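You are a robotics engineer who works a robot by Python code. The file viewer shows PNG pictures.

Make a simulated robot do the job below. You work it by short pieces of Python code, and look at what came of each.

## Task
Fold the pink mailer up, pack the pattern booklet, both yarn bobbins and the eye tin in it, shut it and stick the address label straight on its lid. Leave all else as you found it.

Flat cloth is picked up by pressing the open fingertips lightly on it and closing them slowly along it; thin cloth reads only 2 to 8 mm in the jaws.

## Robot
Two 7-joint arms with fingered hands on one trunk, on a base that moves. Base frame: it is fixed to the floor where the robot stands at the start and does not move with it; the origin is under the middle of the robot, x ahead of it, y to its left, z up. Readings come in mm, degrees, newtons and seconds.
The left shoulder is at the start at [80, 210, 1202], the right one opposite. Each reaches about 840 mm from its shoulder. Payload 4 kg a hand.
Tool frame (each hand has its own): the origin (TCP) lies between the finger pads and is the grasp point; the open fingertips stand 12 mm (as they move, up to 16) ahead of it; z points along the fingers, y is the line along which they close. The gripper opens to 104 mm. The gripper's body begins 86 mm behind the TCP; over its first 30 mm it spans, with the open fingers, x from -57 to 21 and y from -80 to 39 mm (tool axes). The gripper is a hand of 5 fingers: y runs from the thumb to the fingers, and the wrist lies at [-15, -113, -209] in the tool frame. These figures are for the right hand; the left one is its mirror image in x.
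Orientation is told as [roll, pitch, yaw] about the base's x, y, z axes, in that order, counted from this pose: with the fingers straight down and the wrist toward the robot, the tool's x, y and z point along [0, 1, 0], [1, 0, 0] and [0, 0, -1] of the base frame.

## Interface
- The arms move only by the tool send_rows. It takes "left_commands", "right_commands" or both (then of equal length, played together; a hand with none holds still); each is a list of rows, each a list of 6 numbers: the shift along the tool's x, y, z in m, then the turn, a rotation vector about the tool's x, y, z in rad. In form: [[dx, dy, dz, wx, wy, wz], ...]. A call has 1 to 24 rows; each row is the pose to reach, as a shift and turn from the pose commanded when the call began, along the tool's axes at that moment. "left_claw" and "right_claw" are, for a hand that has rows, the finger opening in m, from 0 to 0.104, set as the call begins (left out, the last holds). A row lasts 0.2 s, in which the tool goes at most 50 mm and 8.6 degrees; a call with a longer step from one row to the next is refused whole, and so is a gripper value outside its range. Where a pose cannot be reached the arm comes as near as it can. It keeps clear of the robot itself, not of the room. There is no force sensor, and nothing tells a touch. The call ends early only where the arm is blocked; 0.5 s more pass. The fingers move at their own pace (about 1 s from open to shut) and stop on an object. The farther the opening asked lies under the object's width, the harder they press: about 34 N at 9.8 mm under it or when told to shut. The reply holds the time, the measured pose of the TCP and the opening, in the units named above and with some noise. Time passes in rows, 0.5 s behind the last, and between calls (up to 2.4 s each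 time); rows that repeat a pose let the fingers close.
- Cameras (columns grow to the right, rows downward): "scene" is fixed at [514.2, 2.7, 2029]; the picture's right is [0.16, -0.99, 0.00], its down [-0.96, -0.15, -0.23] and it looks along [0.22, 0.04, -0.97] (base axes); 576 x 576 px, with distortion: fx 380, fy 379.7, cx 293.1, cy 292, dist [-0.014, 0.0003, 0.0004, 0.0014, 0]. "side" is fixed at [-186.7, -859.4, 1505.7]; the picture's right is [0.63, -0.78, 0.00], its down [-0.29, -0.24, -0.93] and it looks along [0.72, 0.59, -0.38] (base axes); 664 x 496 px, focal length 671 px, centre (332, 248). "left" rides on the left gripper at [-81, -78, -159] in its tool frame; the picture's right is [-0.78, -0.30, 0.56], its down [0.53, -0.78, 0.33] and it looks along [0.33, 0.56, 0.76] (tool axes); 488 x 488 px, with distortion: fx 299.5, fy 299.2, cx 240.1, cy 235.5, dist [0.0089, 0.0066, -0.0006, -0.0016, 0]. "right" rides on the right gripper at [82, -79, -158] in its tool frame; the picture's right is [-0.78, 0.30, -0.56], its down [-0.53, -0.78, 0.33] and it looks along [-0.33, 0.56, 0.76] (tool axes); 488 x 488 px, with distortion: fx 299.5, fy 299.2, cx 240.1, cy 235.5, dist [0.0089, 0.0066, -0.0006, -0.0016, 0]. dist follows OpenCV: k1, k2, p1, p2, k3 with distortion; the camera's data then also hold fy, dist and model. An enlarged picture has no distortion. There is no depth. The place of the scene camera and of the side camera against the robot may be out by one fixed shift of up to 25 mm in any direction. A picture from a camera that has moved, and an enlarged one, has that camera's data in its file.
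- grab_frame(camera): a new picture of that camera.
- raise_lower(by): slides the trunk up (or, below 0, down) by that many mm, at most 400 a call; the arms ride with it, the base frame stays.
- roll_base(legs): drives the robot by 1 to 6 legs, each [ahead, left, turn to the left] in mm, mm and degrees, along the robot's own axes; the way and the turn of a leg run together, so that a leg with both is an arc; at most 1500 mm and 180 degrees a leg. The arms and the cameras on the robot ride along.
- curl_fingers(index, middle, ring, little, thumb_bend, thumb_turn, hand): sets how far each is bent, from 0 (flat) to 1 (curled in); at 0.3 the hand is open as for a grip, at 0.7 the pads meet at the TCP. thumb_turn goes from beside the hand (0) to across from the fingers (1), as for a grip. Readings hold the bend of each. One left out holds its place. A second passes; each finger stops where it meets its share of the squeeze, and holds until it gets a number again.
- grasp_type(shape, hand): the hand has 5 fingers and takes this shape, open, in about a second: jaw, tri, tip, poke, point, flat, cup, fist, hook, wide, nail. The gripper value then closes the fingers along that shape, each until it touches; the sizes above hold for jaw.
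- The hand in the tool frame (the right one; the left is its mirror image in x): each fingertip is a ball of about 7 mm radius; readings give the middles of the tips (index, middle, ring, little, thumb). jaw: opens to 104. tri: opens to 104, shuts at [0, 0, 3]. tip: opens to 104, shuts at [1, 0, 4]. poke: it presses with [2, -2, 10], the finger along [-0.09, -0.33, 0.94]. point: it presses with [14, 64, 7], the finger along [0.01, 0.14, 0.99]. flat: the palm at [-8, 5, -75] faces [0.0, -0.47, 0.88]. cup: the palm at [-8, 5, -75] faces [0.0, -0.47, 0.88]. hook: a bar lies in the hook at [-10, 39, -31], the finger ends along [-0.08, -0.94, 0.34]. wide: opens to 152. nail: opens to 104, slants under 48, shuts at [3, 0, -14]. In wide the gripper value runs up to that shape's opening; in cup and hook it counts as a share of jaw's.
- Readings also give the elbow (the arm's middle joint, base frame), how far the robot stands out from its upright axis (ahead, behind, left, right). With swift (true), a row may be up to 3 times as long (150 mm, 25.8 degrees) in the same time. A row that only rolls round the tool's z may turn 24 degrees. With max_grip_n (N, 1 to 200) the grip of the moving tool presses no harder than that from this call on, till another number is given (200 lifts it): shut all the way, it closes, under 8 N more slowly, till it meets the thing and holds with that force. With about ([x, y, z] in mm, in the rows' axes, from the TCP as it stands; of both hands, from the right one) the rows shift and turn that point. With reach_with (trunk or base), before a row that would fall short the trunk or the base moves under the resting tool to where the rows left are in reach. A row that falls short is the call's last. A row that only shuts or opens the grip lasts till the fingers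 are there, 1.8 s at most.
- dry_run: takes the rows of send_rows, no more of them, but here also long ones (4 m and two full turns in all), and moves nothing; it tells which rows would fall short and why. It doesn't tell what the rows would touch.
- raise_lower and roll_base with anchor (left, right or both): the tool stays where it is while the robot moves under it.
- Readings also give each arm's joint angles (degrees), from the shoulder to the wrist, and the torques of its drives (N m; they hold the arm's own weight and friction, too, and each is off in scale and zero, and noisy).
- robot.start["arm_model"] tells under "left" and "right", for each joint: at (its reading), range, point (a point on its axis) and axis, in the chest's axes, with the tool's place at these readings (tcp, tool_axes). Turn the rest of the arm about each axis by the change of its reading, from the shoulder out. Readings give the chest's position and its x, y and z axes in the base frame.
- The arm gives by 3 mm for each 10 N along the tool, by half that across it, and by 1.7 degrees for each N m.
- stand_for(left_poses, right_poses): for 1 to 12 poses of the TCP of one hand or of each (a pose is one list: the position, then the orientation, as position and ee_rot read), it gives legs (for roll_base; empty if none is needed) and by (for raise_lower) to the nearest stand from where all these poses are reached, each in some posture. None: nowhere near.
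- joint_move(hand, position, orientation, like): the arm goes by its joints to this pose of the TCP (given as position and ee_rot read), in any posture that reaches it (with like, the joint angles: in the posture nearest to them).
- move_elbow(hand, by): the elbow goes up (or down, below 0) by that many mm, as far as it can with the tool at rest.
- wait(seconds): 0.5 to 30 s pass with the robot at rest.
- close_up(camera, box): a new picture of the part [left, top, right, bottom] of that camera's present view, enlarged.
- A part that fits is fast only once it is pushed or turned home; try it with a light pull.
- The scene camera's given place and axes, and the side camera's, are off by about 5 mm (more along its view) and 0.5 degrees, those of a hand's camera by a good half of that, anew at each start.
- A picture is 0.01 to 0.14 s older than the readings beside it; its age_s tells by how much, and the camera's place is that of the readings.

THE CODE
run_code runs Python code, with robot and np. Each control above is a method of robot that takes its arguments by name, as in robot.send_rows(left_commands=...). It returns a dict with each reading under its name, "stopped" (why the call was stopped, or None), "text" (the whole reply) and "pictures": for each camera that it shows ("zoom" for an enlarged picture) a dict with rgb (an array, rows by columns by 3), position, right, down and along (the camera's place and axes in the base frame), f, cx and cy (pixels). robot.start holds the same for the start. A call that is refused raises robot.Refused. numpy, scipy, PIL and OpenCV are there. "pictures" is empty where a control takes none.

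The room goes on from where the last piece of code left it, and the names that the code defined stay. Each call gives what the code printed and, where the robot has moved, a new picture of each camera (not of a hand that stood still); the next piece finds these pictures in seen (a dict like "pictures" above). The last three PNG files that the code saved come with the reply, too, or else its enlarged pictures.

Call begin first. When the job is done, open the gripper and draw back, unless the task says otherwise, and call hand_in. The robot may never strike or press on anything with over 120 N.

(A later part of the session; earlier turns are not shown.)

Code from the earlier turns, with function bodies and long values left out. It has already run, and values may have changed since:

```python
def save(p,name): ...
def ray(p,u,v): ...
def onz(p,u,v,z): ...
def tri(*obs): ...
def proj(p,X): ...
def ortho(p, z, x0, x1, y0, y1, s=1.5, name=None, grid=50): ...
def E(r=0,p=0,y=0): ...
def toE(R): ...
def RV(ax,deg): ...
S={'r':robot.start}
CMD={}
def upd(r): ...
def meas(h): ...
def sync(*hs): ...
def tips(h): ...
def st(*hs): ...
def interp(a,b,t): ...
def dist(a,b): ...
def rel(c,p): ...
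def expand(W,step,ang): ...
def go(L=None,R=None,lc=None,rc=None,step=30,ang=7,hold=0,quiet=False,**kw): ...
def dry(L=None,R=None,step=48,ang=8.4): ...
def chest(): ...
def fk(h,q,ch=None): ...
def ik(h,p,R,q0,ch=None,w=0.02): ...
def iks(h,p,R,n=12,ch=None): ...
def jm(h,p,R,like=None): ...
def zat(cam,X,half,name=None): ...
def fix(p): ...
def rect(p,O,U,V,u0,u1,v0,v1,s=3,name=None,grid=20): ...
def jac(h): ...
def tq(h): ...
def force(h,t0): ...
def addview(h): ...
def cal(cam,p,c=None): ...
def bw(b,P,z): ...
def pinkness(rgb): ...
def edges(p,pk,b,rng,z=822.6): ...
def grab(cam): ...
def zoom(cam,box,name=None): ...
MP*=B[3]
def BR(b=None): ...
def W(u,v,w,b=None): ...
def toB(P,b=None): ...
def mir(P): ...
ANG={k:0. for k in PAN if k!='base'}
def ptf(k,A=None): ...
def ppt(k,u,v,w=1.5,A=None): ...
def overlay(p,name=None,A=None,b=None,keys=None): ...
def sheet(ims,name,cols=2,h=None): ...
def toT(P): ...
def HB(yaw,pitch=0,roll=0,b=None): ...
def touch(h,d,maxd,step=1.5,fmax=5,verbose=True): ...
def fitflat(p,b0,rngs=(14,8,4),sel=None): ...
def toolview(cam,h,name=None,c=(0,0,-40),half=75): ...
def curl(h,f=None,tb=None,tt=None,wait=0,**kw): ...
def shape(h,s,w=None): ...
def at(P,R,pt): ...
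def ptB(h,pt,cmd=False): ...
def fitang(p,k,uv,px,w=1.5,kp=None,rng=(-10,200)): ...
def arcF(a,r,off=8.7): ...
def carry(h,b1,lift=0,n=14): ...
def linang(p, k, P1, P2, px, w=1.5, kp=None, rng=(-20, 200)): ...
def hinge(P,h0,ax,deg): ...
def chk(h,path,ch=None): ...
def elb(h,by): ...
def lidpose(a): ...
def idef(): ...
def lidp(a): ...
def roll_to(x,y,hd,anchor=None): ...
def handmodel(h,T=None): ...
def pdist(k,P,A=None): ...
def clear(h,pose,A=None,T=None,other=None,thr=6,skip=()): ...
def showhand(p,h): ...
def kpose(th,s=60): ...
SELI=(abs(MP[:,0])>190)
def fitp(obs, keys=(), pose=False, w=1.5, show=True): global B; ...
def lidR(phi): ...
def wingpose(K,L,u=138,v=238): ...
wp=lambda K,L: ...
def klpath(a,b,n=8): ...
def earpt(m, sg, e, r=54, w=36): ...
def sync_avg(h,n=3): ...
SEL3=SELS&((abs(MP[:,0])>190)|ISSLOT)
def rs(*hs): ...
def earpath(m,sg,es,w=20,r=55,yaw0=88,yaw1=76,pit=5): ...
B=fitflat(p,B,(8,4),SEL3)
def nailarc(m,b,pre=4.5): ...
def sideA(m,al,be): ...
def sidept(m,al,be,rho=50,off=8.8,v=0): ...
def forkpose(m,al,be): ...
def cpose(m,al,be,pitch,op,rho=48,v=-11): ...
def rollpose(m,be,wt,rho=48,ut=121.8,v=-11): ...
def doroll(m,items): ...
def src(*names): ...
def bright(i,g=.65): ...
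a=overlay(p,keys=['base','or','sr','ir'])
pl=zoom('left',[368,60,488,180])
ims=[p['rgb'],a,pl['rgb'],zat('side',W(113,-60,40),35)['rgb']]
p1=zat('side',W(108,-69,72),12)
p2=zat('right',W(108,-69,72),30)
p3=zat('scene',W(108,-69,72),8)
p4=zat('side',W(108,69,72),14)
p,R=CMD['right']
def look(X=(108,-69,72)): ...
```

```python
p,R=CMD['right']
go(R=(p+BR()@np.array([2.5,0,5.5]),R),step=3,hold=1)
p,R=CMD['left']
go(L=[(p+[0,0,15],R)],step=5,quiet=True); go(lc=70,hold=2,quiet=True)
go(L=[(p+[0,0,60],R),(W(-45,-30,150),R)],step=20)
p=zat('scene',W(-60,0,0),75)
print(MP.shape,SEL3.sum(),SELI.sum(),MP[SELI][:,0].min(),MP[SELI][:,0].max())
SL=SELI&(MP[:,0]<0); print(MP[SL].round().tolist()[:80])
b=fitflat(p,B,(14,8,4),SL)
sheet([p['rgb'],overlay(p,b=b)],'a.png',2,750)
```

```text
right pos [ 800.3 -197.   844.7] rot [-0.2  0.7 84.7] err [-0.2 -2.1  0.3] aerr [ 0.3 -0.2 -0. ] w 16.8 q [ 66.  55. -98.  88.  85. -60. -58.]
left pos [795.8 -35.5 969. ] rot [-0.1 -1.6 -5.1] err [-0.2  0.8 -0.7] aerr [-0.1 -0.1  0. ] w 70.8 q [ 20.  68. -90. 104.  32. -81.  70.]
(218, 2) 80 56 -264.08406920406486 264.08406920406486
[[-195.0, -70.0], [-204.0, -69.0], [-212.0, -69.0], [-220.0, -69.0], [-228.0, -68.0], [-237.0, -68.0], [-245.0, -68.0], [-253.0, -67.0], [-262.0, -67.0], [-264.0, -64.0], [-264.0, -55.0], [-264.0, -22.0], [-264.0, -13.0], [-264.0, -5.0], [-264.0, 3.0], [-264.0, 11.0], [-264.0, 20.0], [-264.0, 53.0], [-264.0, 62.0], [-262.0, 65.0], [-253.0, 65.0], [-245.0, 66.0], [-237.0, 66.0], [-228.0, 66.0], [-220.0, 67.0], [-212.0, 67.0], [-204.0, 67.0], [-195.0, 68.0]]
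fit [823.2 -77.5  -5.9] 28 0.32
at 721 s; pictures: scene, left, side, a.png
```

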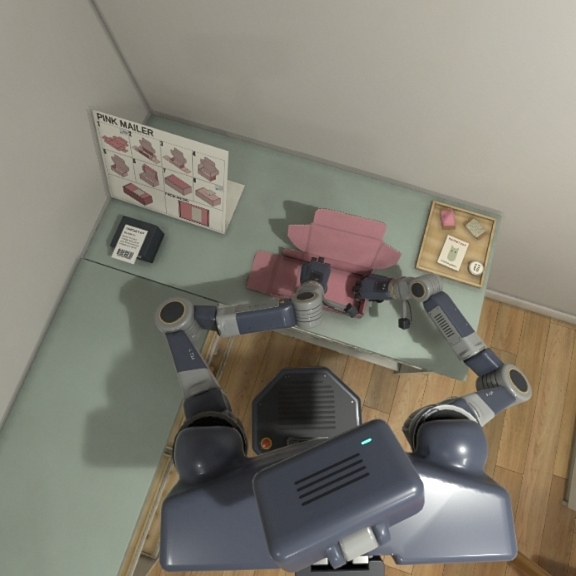

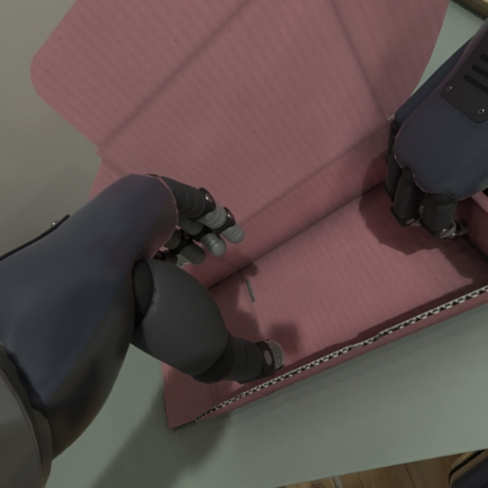

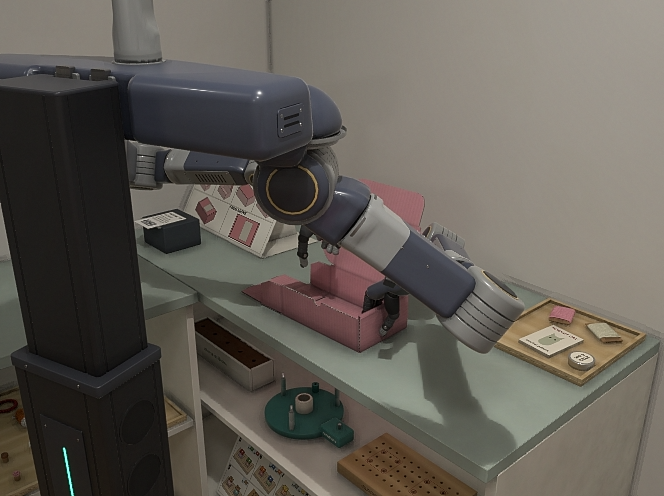

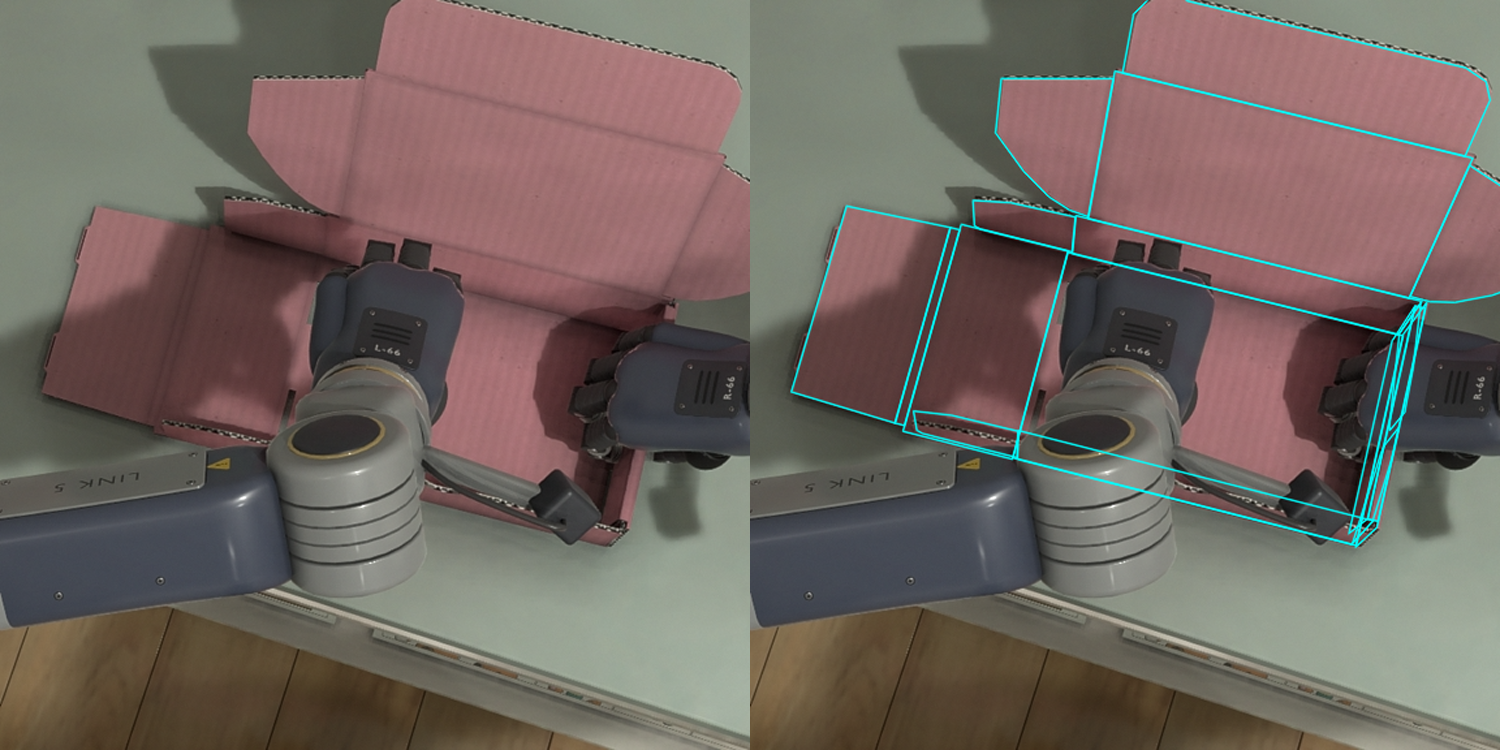

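```python
B=b.copy(); ANG['F']=88
p1=zat('scene',W(-260,0,0),30)
im1=rect(p1,W(0,0,3),BR()[:,0],BR()[:,1],-280,-240,-70,70,6,grid=10)
p2=zat('side',W(-260,-20,0),30)
p3=zat('left',W(-107,37,3),30)
im3=rect(p3,W(0,0,3),BR()[:,0],BR()[:,1],-125,-90,10,60,14,grid=5)
sheet([bright(i) for i in (im1,p2['rgb'],im3)],'a.png',3,750)
print(toB(tips('right')).round(1))
```

```text
[[101.5 -15.1  22.6]
 [101.    0.8  23.7]
 [100.5  17.5  26.8]
 [ 97.9  32.1  37.4]
 [119.5 -10.4  25.4]]
at 721 s; pictures: a.png
```

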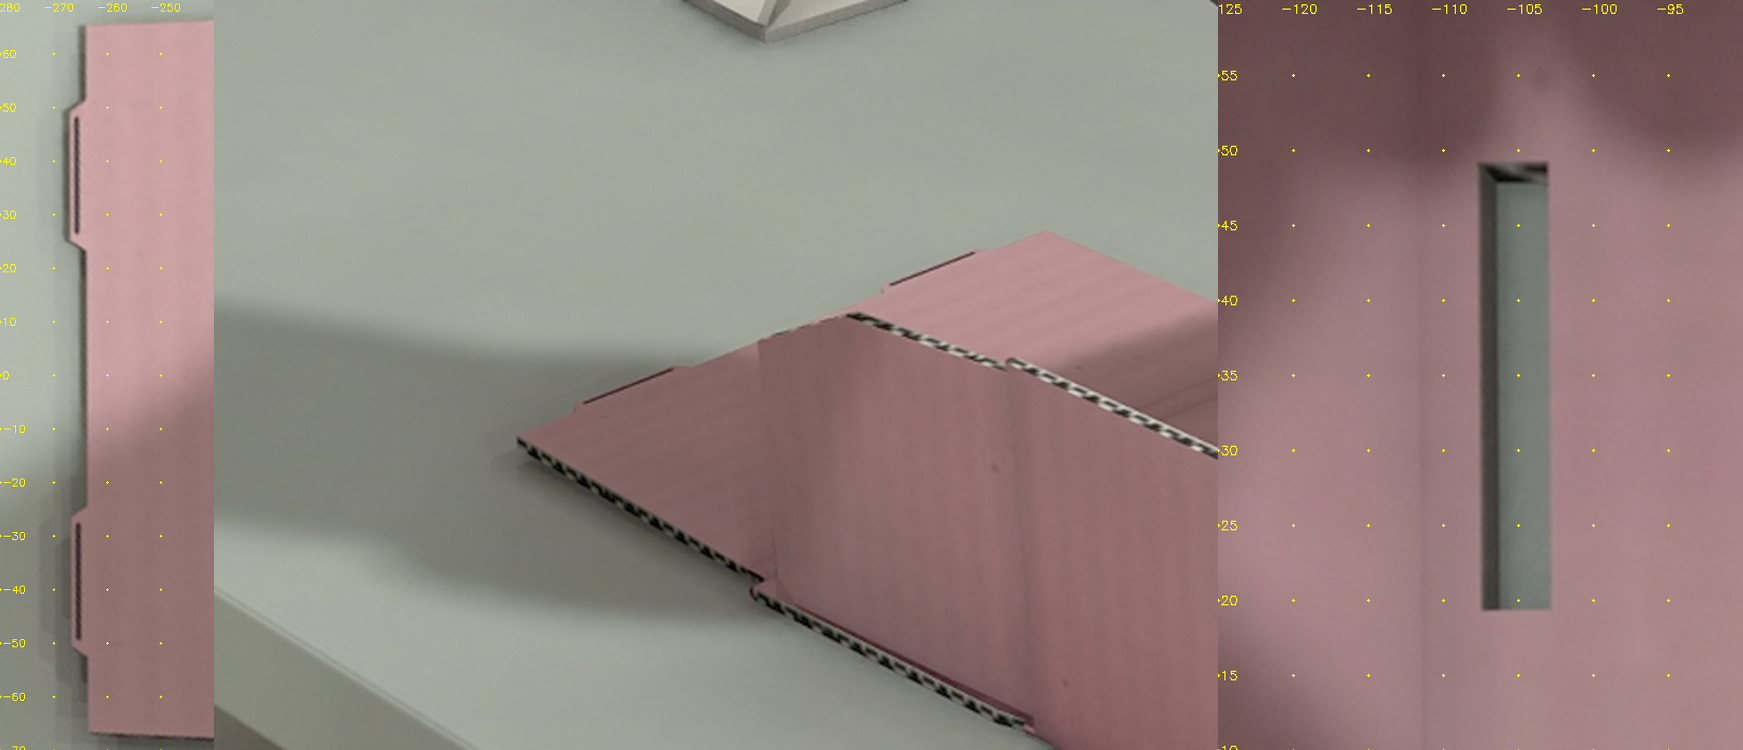

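```python
shape('left','point')
ITL=np.array(S['r']['left_fingertips'][0]); print(ITL)
ANG.update({'sr':58,'ir':122})
for yaw,pit,rl in ((0,0,0),(-15,0,0),(-25,0,0),(-15,-10,0)):
    P=at(W(107.5,-54,86),HB(yaw,pit,rl),ITL)
    print(yaw,pit,rl,clear('left',P,other=meas('right')))
    chk('left',[P])
```

```text
left point [[-12.8, 63.0, -0.3], [9.9, -6.7, -56.8], [25.1, -9.9, -63.5], [37.3, -9.8, -65.6], [-17.9, 30.6, -27.0]]
[-12.8  63.   -0.3]
0 0 0 fer:idx 6, or:idx 4, sr:idx -1, ir:idx -1, HAND idx-palm 22
left [ -6.  62. -98.  99.  24. -89.  93.] e 0.0 mg 26 elbow [-220. -204.  299.]
-15 0 0 fer:idx 6, or:idx 4, sr:idx -1, ir:idx -1, HAND idx-palm 21
left [  4.  39. -82. 103.  10. -84.  54.] e 0.0 mg 31 elbow [-240. -296.  202.]
-25 0 0 fer:idx 6, or:idx 4, sr:idx -1, ir:idx -1, HAND idx-palm 21
left [ 11.  38. -82. 104.  16. -77.  40.] e 0.0 mg 38 elbow [-258. -308.  201.]
-15 -10 0 fer:idx 6, or:idx 4, sr:idx -1, ir:idx -1, HAND idx-palm 24
left [ 13.  30. -91. 106.  -7. -75.  55.] e 0.0 mg 40 elbow [-248. -341.  178.]
at 723 s; pictures: scene, left, side
```

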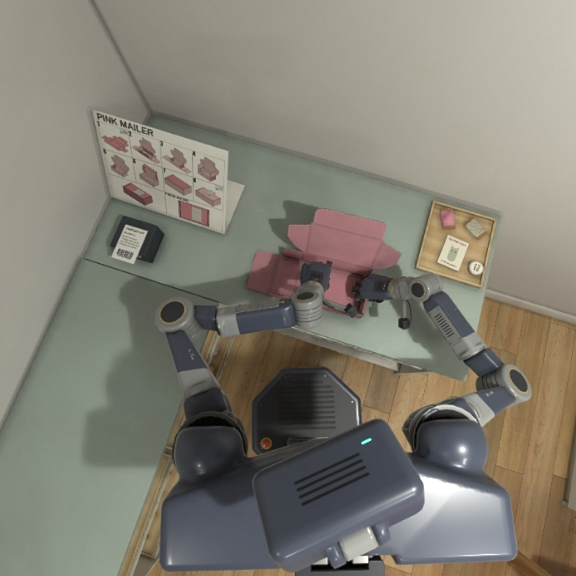

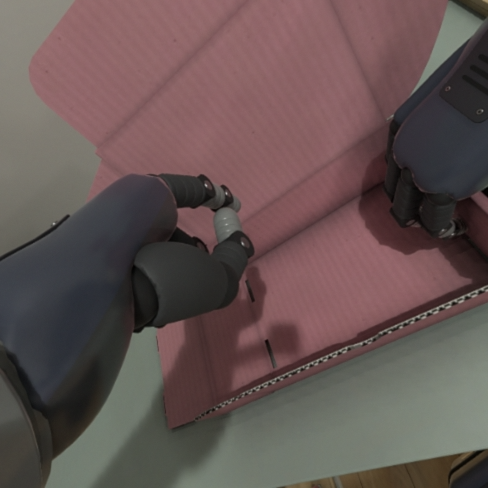

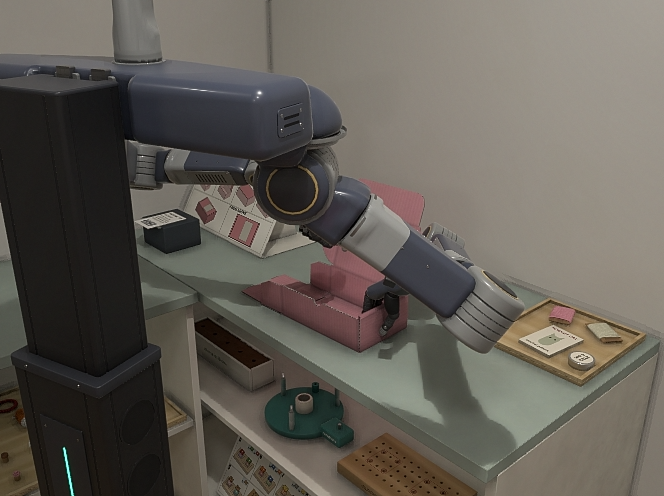

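```python
Rl=HB(-5,0)
go(L=[at(W(0,-50,130),Rl,ITL),at(W(70,-56,115),Rl,ITL),at(W(107.5,-54,98),Rl,ITL)],step=25)
print(toB(tips('left'))[0])
def look(X=(108,-60,72)):
    p1=zat('side',W(*X),26); p2=zat('right',W(*X),60); p3=zat('left',W(*X),60); p4=zat('scene',W(105,-45,10),14)
    sheet([bright(p['rgb']) for p in (p1,p2,p3,p4)],'a.png',2,560)
look()
```

```text
left pos [ 699.2 -154.   917.8] rot [  0.1   0.1 -10.8] err [0.2 0.4 0.4] aerr [0.1 0.1 0.1] w 0.0 q [ -3.  60. -94. 102.  23. -88.  84.]
[107.  -53.8  98.3]
at 725 s; pictures: scene, left, side, a.png
```

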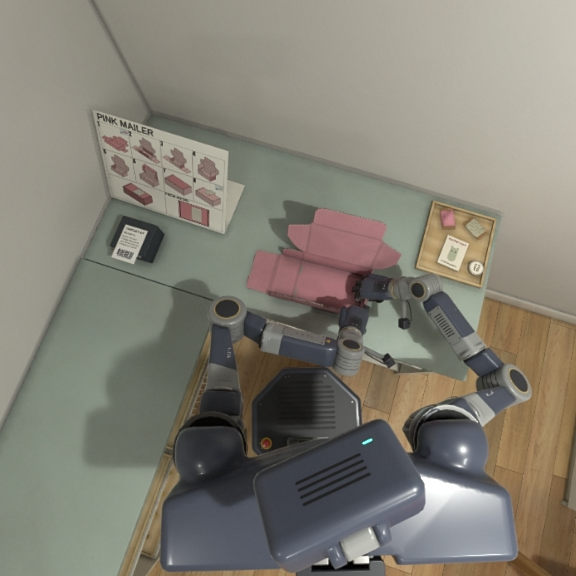

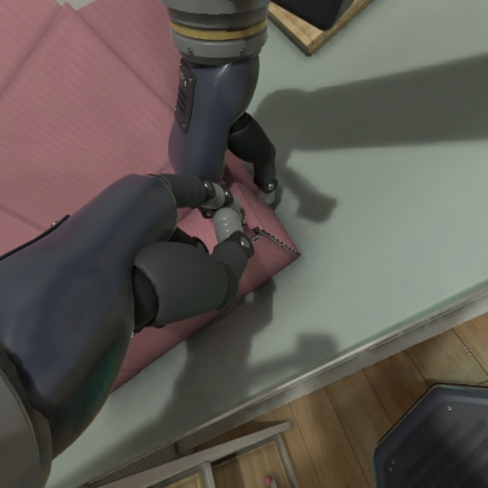

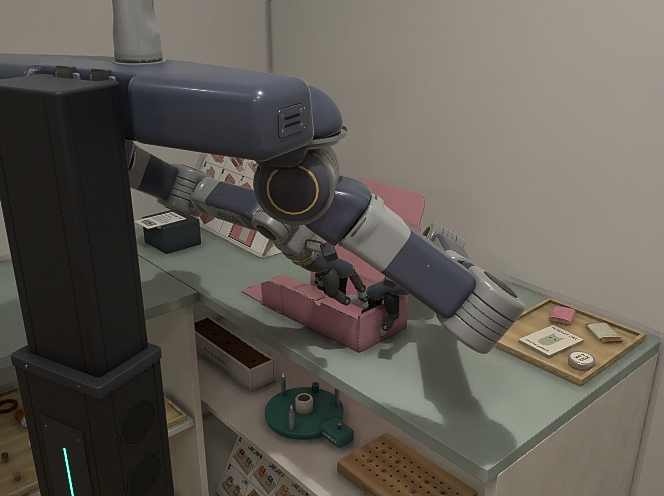

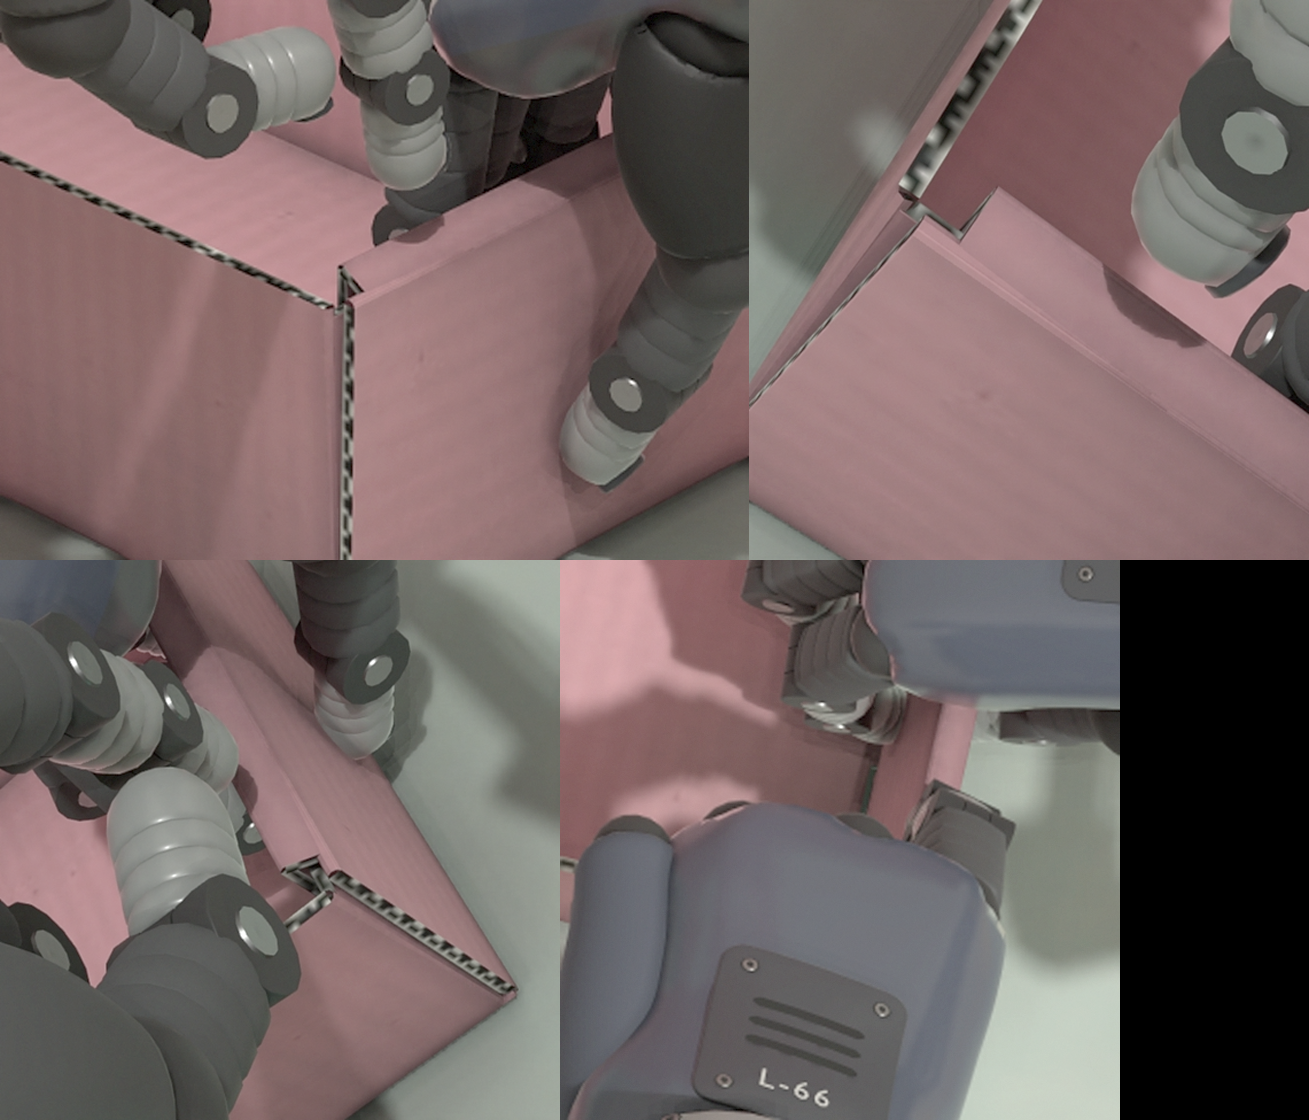

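```python
p1=zat('side',W(108,-60,72),26); p2=zat('right',W(108,-60,72),60); p3=zat('left',W(108,-60,72),60)
k1=496/560;k2=488/560
X,e=tri((p1,342*k1,266*k1),(p2,249*k2,190*k2),(p3,283*k2,(868-560)*k2)); print('inner corner',toB(X),e)
X,e=tri((p1,352*k1,303*k1),(p2,177*k2,218*k2),(p3,332*k2,(872-560)*k2)); print('outer corner',toB(X),e)
X,e=tri((p1,405*k1,152*k1),(p2,(1200-749)*k2,218*k2)); print('tip',toB(X),e)
go(L=at(W(108,-54,89),Rl,ITL),step=5,quiet=True)
touch('left',[0,0,-1],10,1.5,8)
print(toB(tips('left'))[0],S['r']['left_fingertips'][0])
look()
```

```text
inner corner [107.4 -69.5  79.2] [0.2, 0.7, 0.5]
outer corner [113.2 -73.6  75.7] [0.6, 1.0, 0.6]
tip [109.1 -54.9  96.8] [0.3, 0.3]
left touch after 11.0 f [-0.9  0.4 10.5] cmd [  89.8 -115.6   77.7] meas [  89.3 -115.7   84.4]
[107.9 -54.5  85.3] [-13.2, 62.6, 0.4]
at 730 s; pictures: scene, left, side, a.png
```

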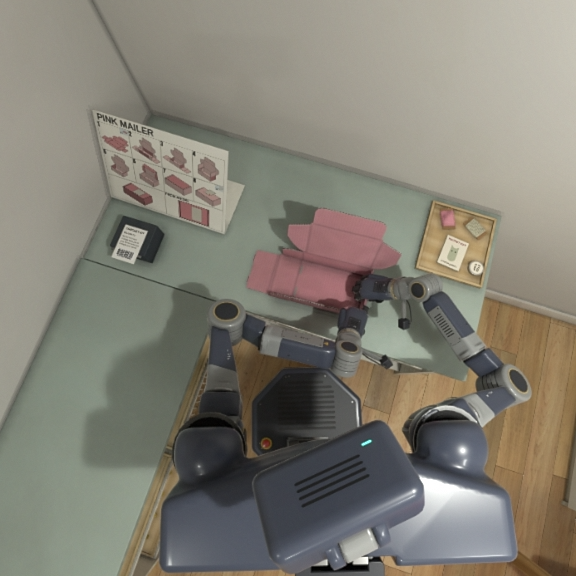

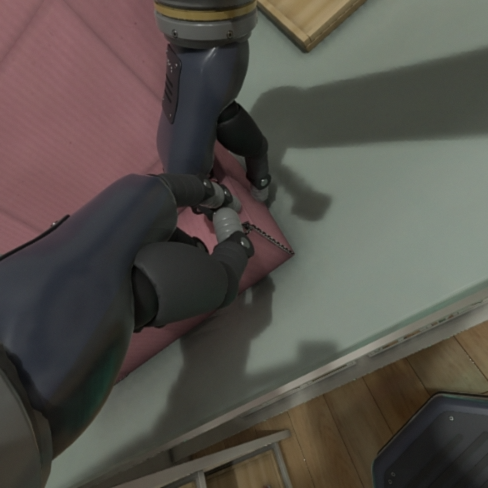

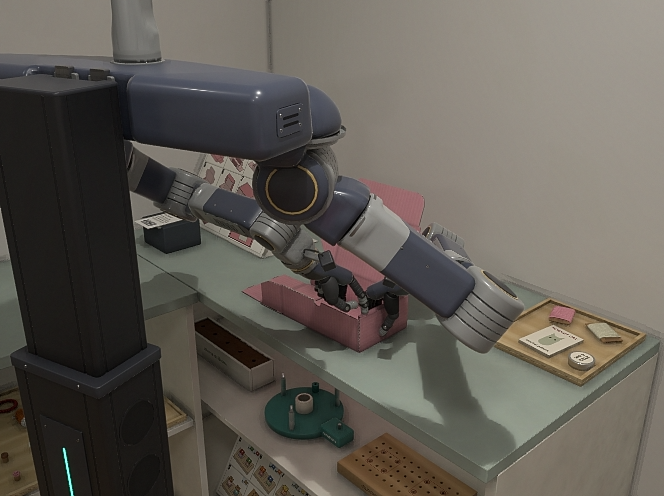

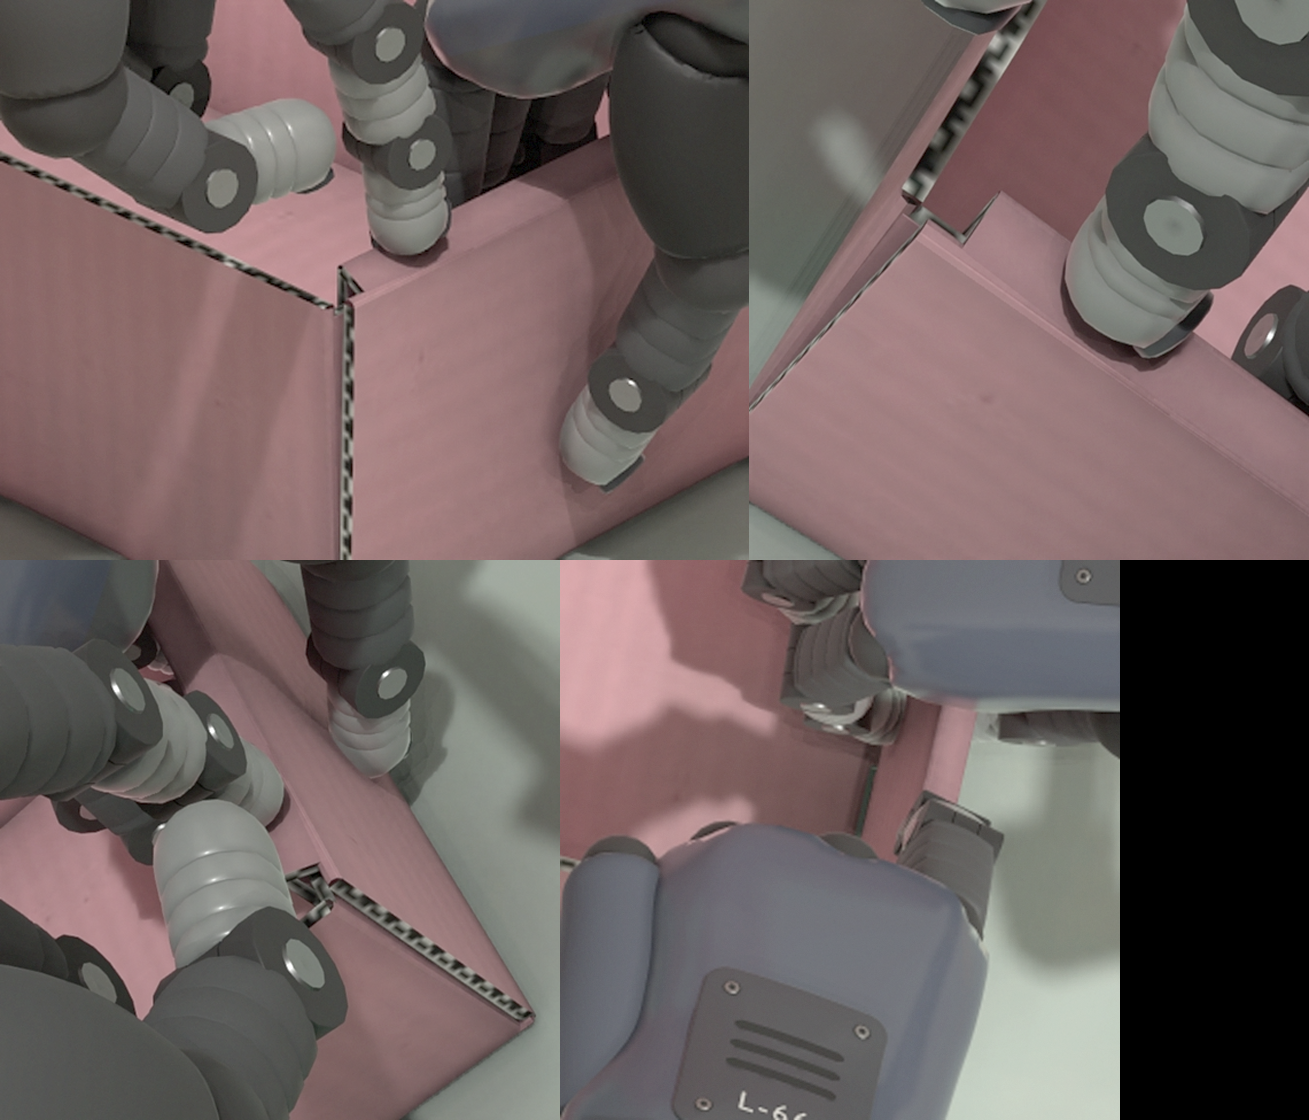

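```python
for g in (15,8,4):
    go(rc=0,hold=3,max_grip_n=g,quiet=True)
    print(g,S['r']['right_grip_width'],'L',toB(tips('left'))[0].round(1),'R',toB(tips('right'))[[0,1,4]].round(1).tolist())
look()
```

```text
15 15.7 L [107.2 -53.4  85.8] R [[101.2, -16.3, 23.4], [100.0, 0.9, 24.5], [121.3, -9.6, 24.2]]
8 12.3 L [108.8 -53.6  84.4] R [[100.8, -16.4, 23.2], [99.5, 0.4, 21.8], [121.1, -9.8, 24.4]]
4 12.4 L [109.6 -54.2  83.6] R [[99.8, -16.2, 21.6], [98.4, 2.1, 20.8], [120.7, -9.9, 22.7]]
at 733 s; pictures: scene, right, side, a.png
```

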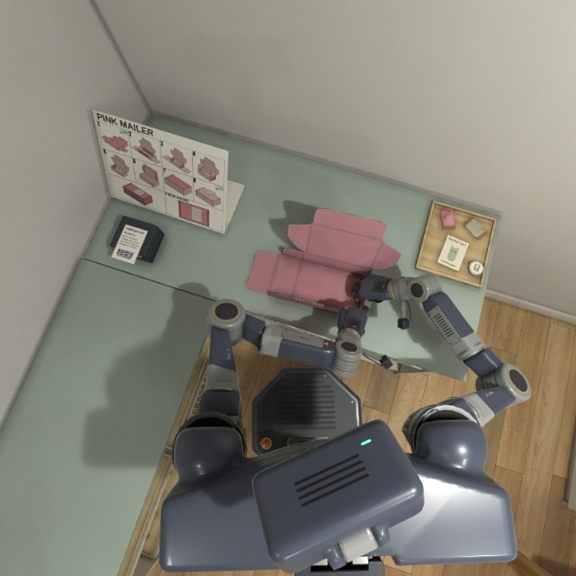

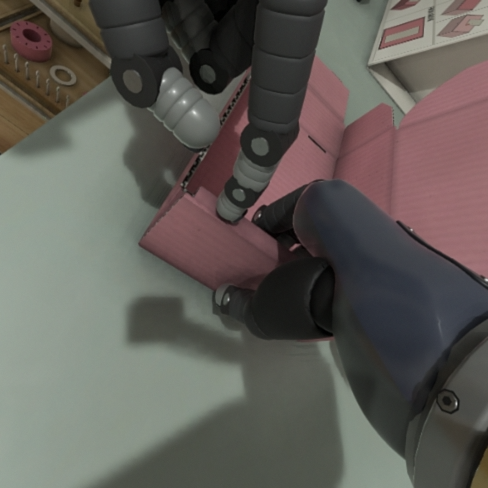

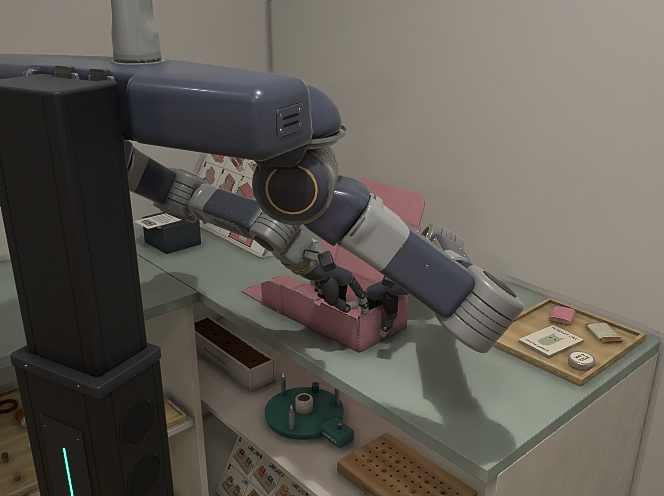

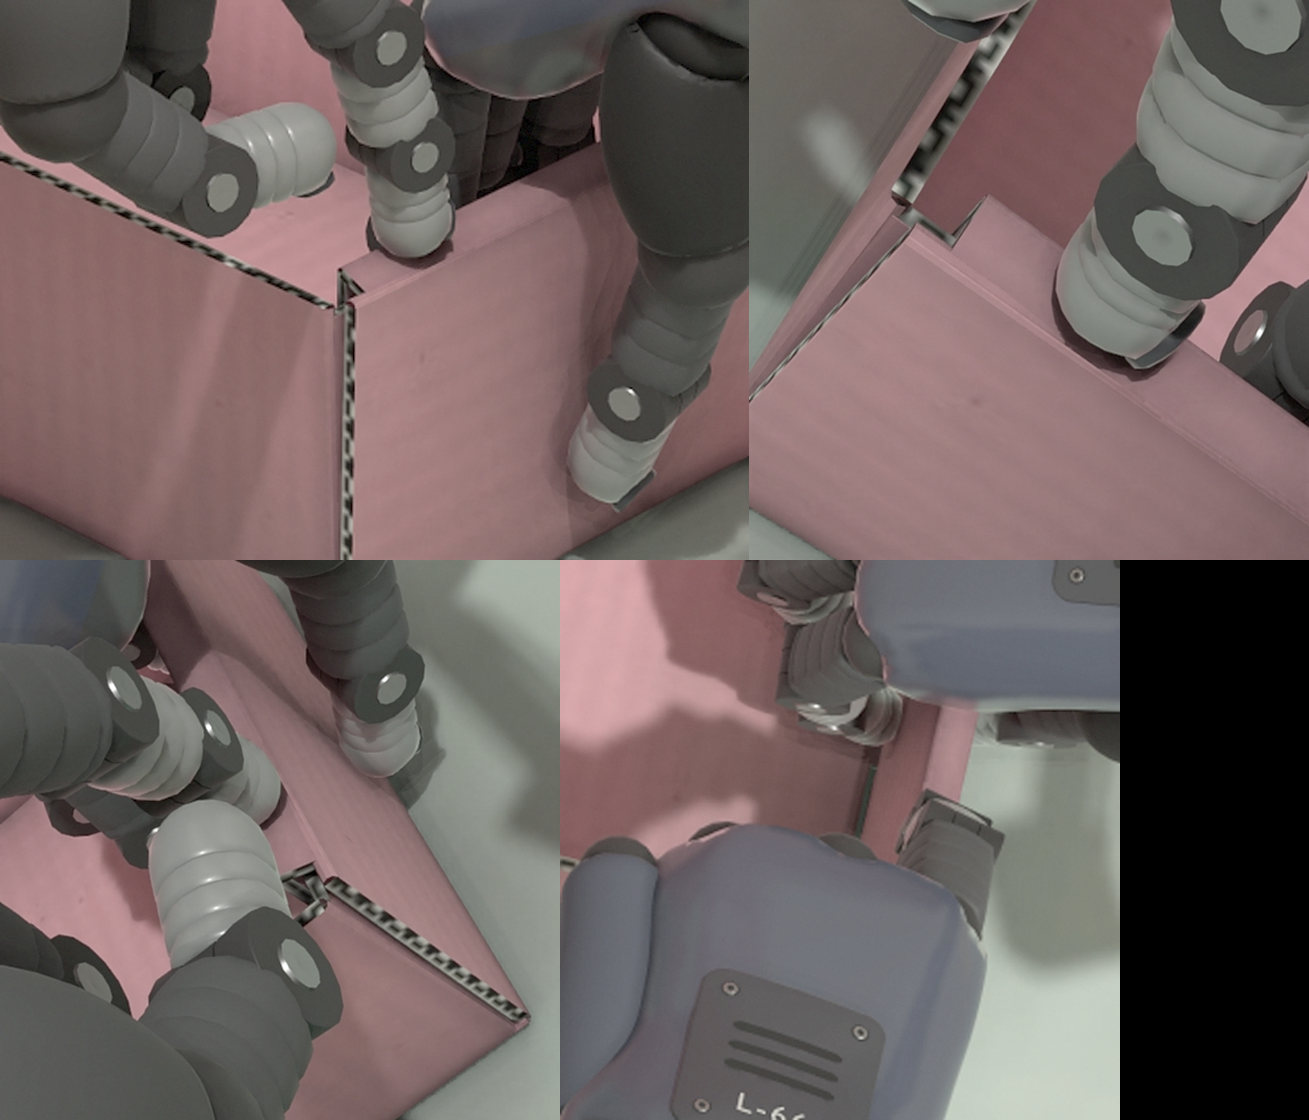

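```python
def rep(s=''): print(s,S['r']['right_grip_width'],'L',toB(tips('left'))[0].round(1),'err',(meas('left')[0]-CMD['left'][0]).round(1),'R',toB(tips('right'))[[0,1,4]].round(1).tolist())
go(L=at(W(106.5,-54,73),Rl,ITL),step=2,hold=2,quiet=True,max_grip_n=200) if False else None
go(L=at(W(106.5,-54,73),Rl,ITL),step=2,hold=2,quiet=True); rep()
p1=zat('side',W(108,-60,72),26)['rgb']; p3=zat('scene',W(105,-45,10),14)['rgb']
go(rc=16,hold=3,quiet=True); rep(16)
p2=zat('side',W(108,-60,72),26)['rgb']; p4=zat('scene',W(105,-45,10),14)['rgb']
sheet([bright(i) for i in (p1,p3,p2,p4)],'a.png',2,560)
```

```text
11.9 L [108.7 -52.5  81.1] err [-0.3 -0.6  6.2] R [[99.7, -16.5, 20.4], [98.6, 0.6, 19.6], [121.7, -11.0, 22.8]]
16 12.6 L [108.6 -51.8  82.8] err [ 2.1 -1.1  7.7] R [[101.2, -16.0, 20.3], [101.9, 0.4, 20.1], [126.1, -9.6, 22.6]]
at 736 s; pictures: scene, left, side, a.png
```

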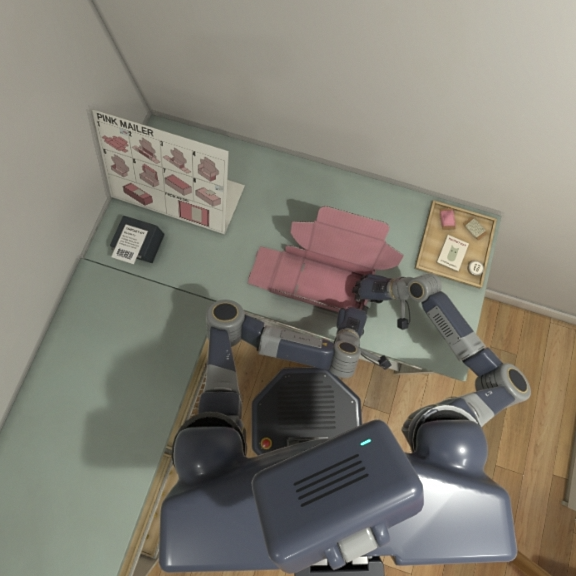

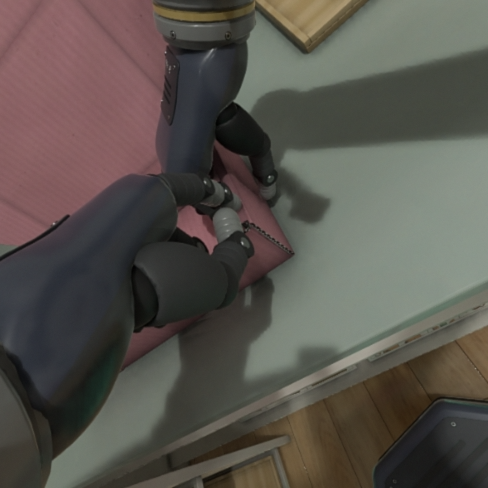

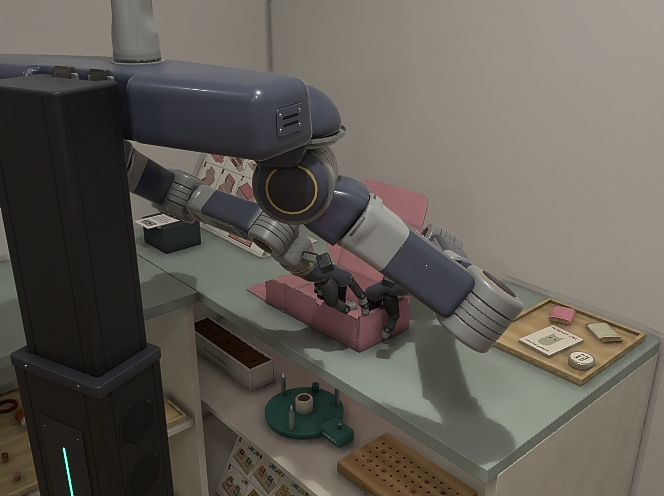

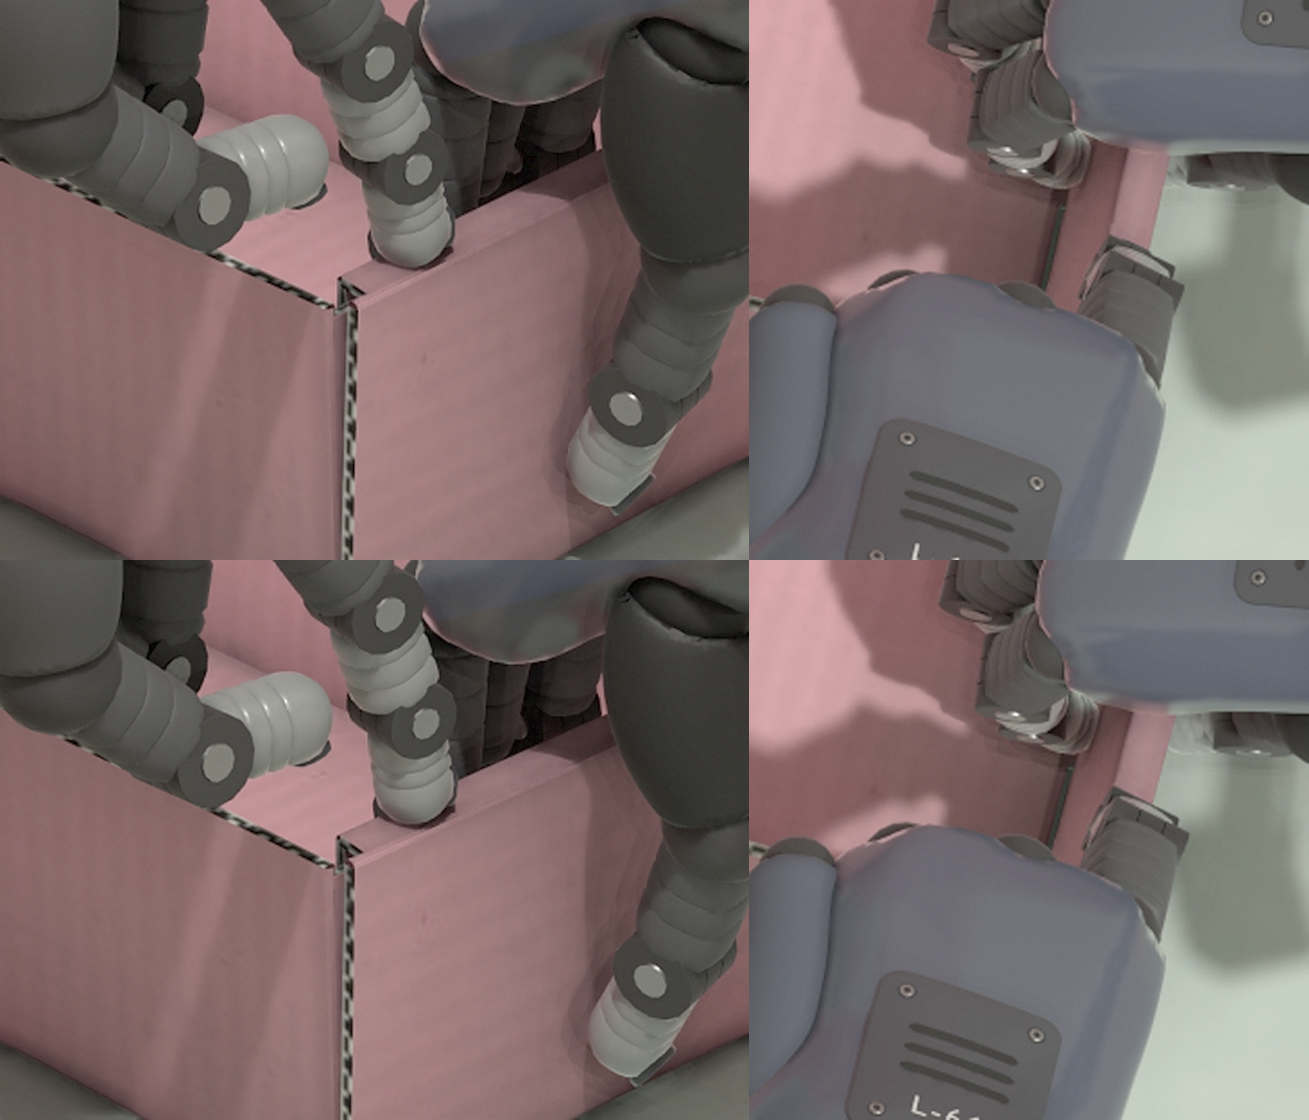

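```python
ims=[]
for op in (22,34):
    go(rc=op,hold=3,quiet=True); rep(op)
    ims+=[zat('side',W(108,-60,72),26)['rgb'],zat('scene',W(105,-45,10),14)['rgb']]
sheet([bright(i) for i in ims],'a.png',2,560)
```

```text
22 18.9 L [108.6 -52.   81.6] err [ 1.8 -0.8  6.8] R [[101.2, -16.9, 20.1], [100.5, -0.9, 19.9], [130.7, -10.6, 23.1]]
34 33.3 L [108.6 -51.7  81.3] err [ 2.2 -0.8  6.6] R [[95.4, -16.4, 19.8], [95.3, -0.4, 20.1], [143.2, -10.7, 21.6]]
at 739 s; pictures: scene, right, left, side, a.png
```

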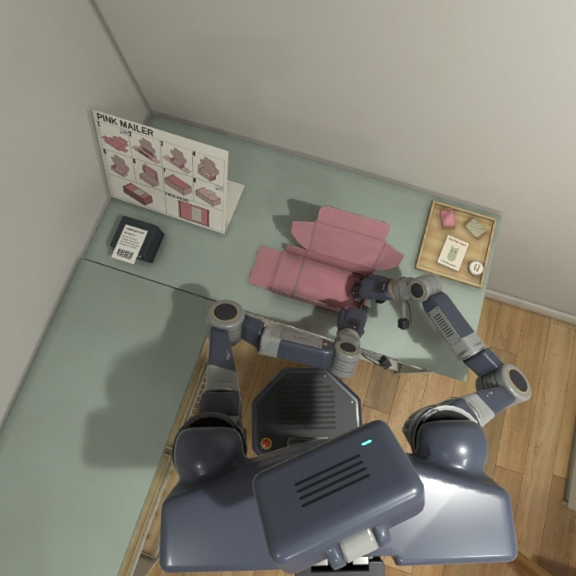

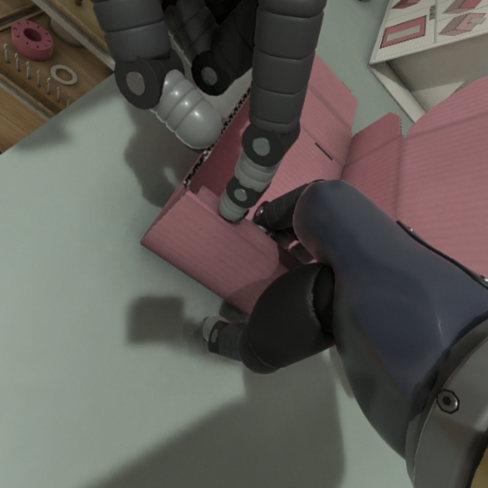

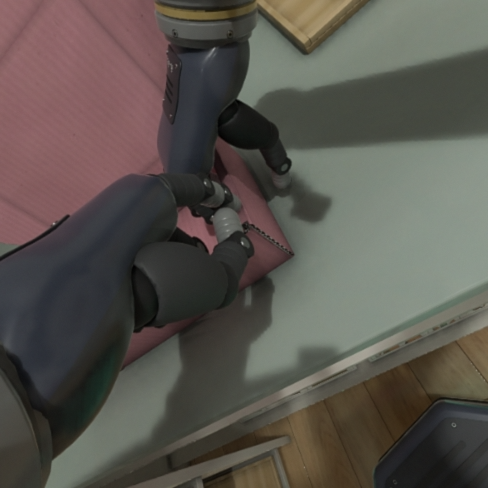

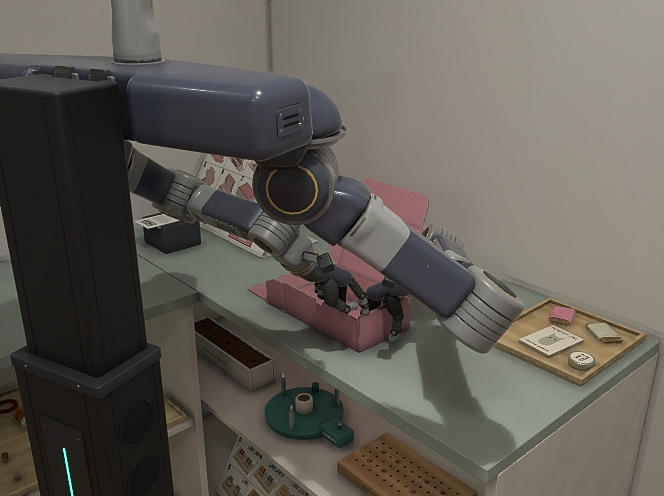

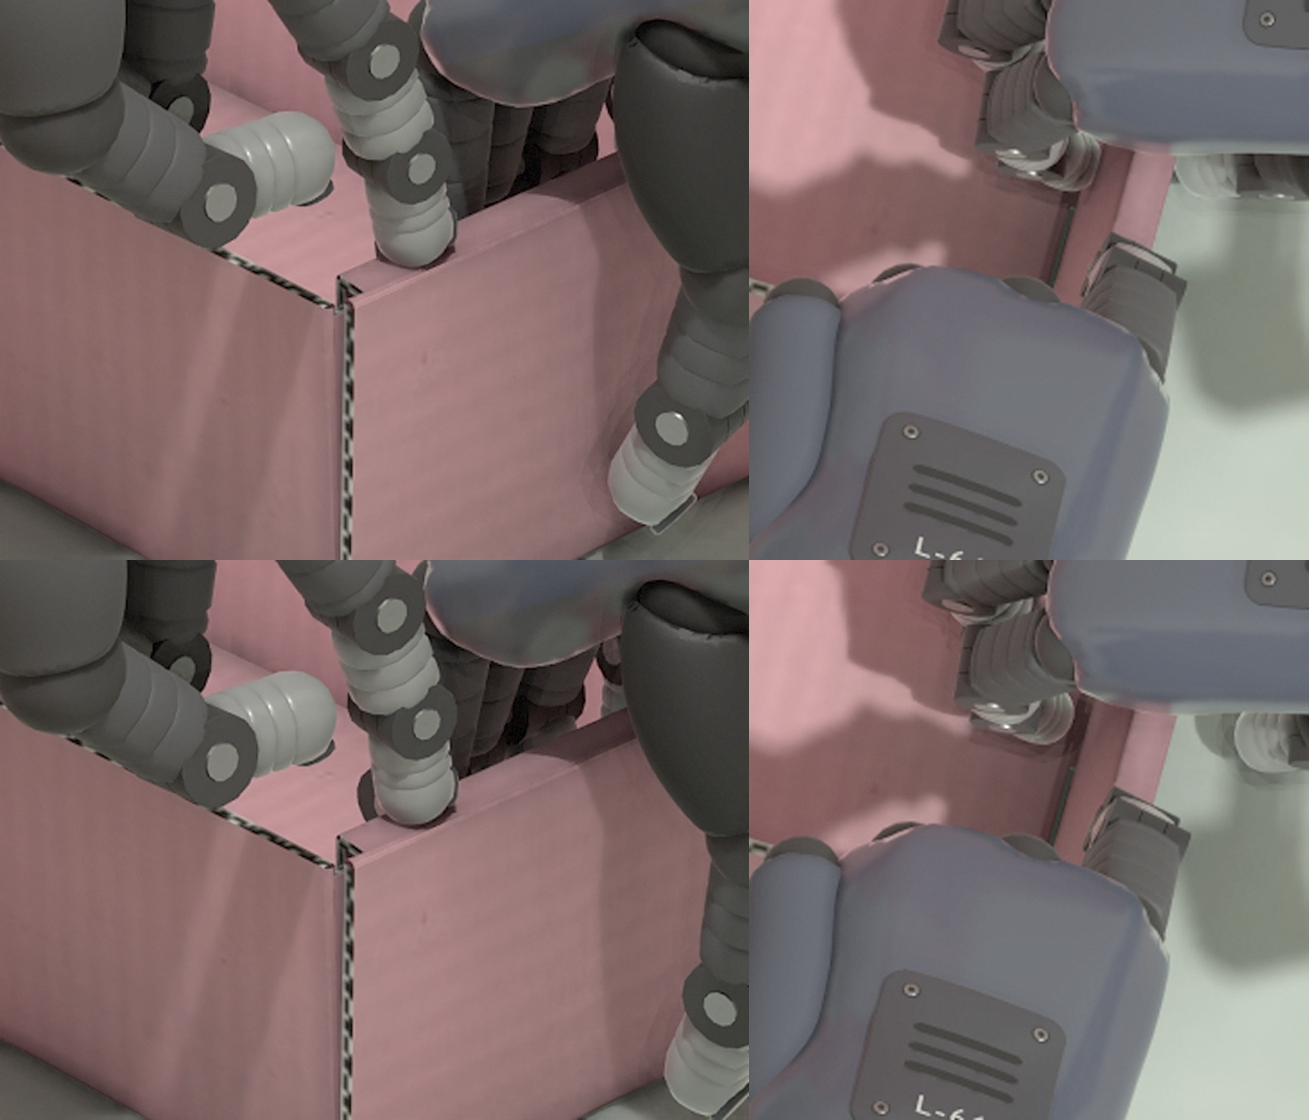

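```python
ims=[]
for w in (69,):
    go(L=at(W(106.5,-53,w),Rl,ITL),step=2,hold=2,quiet=True); rep(w)
    ims+=[zat('side',W(108,-60,72),26)['rgb'],zat('scene',W(105,-45,10),14)['rgb']]
print(S['r']['left_fingertips'][0])
for w in (76,82,88):
    go(L=at(W(108,-52,w),Rl,ITL),step=2,hold=2,quiet=True); rep(w)
ims+=[zat('side',W(108,-60,72),26)['rgb'],zat('scene',W(105,-45,10),14)['rgb']]
sheet([bright(i) for i in ims],'a.png',2,560)
```

```text
69 33.3 L [109.7 -53.1  80.9] err [-0.3 -1.7  9.3] R [[95.1, -16.8, 19.9], [95.1, -0.8, 20.2], [143.0, -11.1, 21.9]]
[-13.9, 63.3, 0.2]
76 33.3 L [109.  -52.5  82. ] err [ 1.7 -0.7  4.9] R [[95.4, -16.2, 19.7], [95.3, -0.2, 20.0], [143.2, -10.5, 21.7]]
82 33.3 L [108.9 -54.1  80.8] err [0.4 0.2 0.7] R [[95.4, -16.0, 19.8], [95.4, 0.0, 20.1], [143.3, -10.3, 21.6]]
88 33.3 L [109.4 -50.   89.3] err [ 2.3 -0.7  1.7] R [[95.5, -15.3, 19.4], [95.4, 0.7, 19.7], [143.3, -9.6, 21.2]]
at 744 s; pictures: scene, left, side, a.png
```

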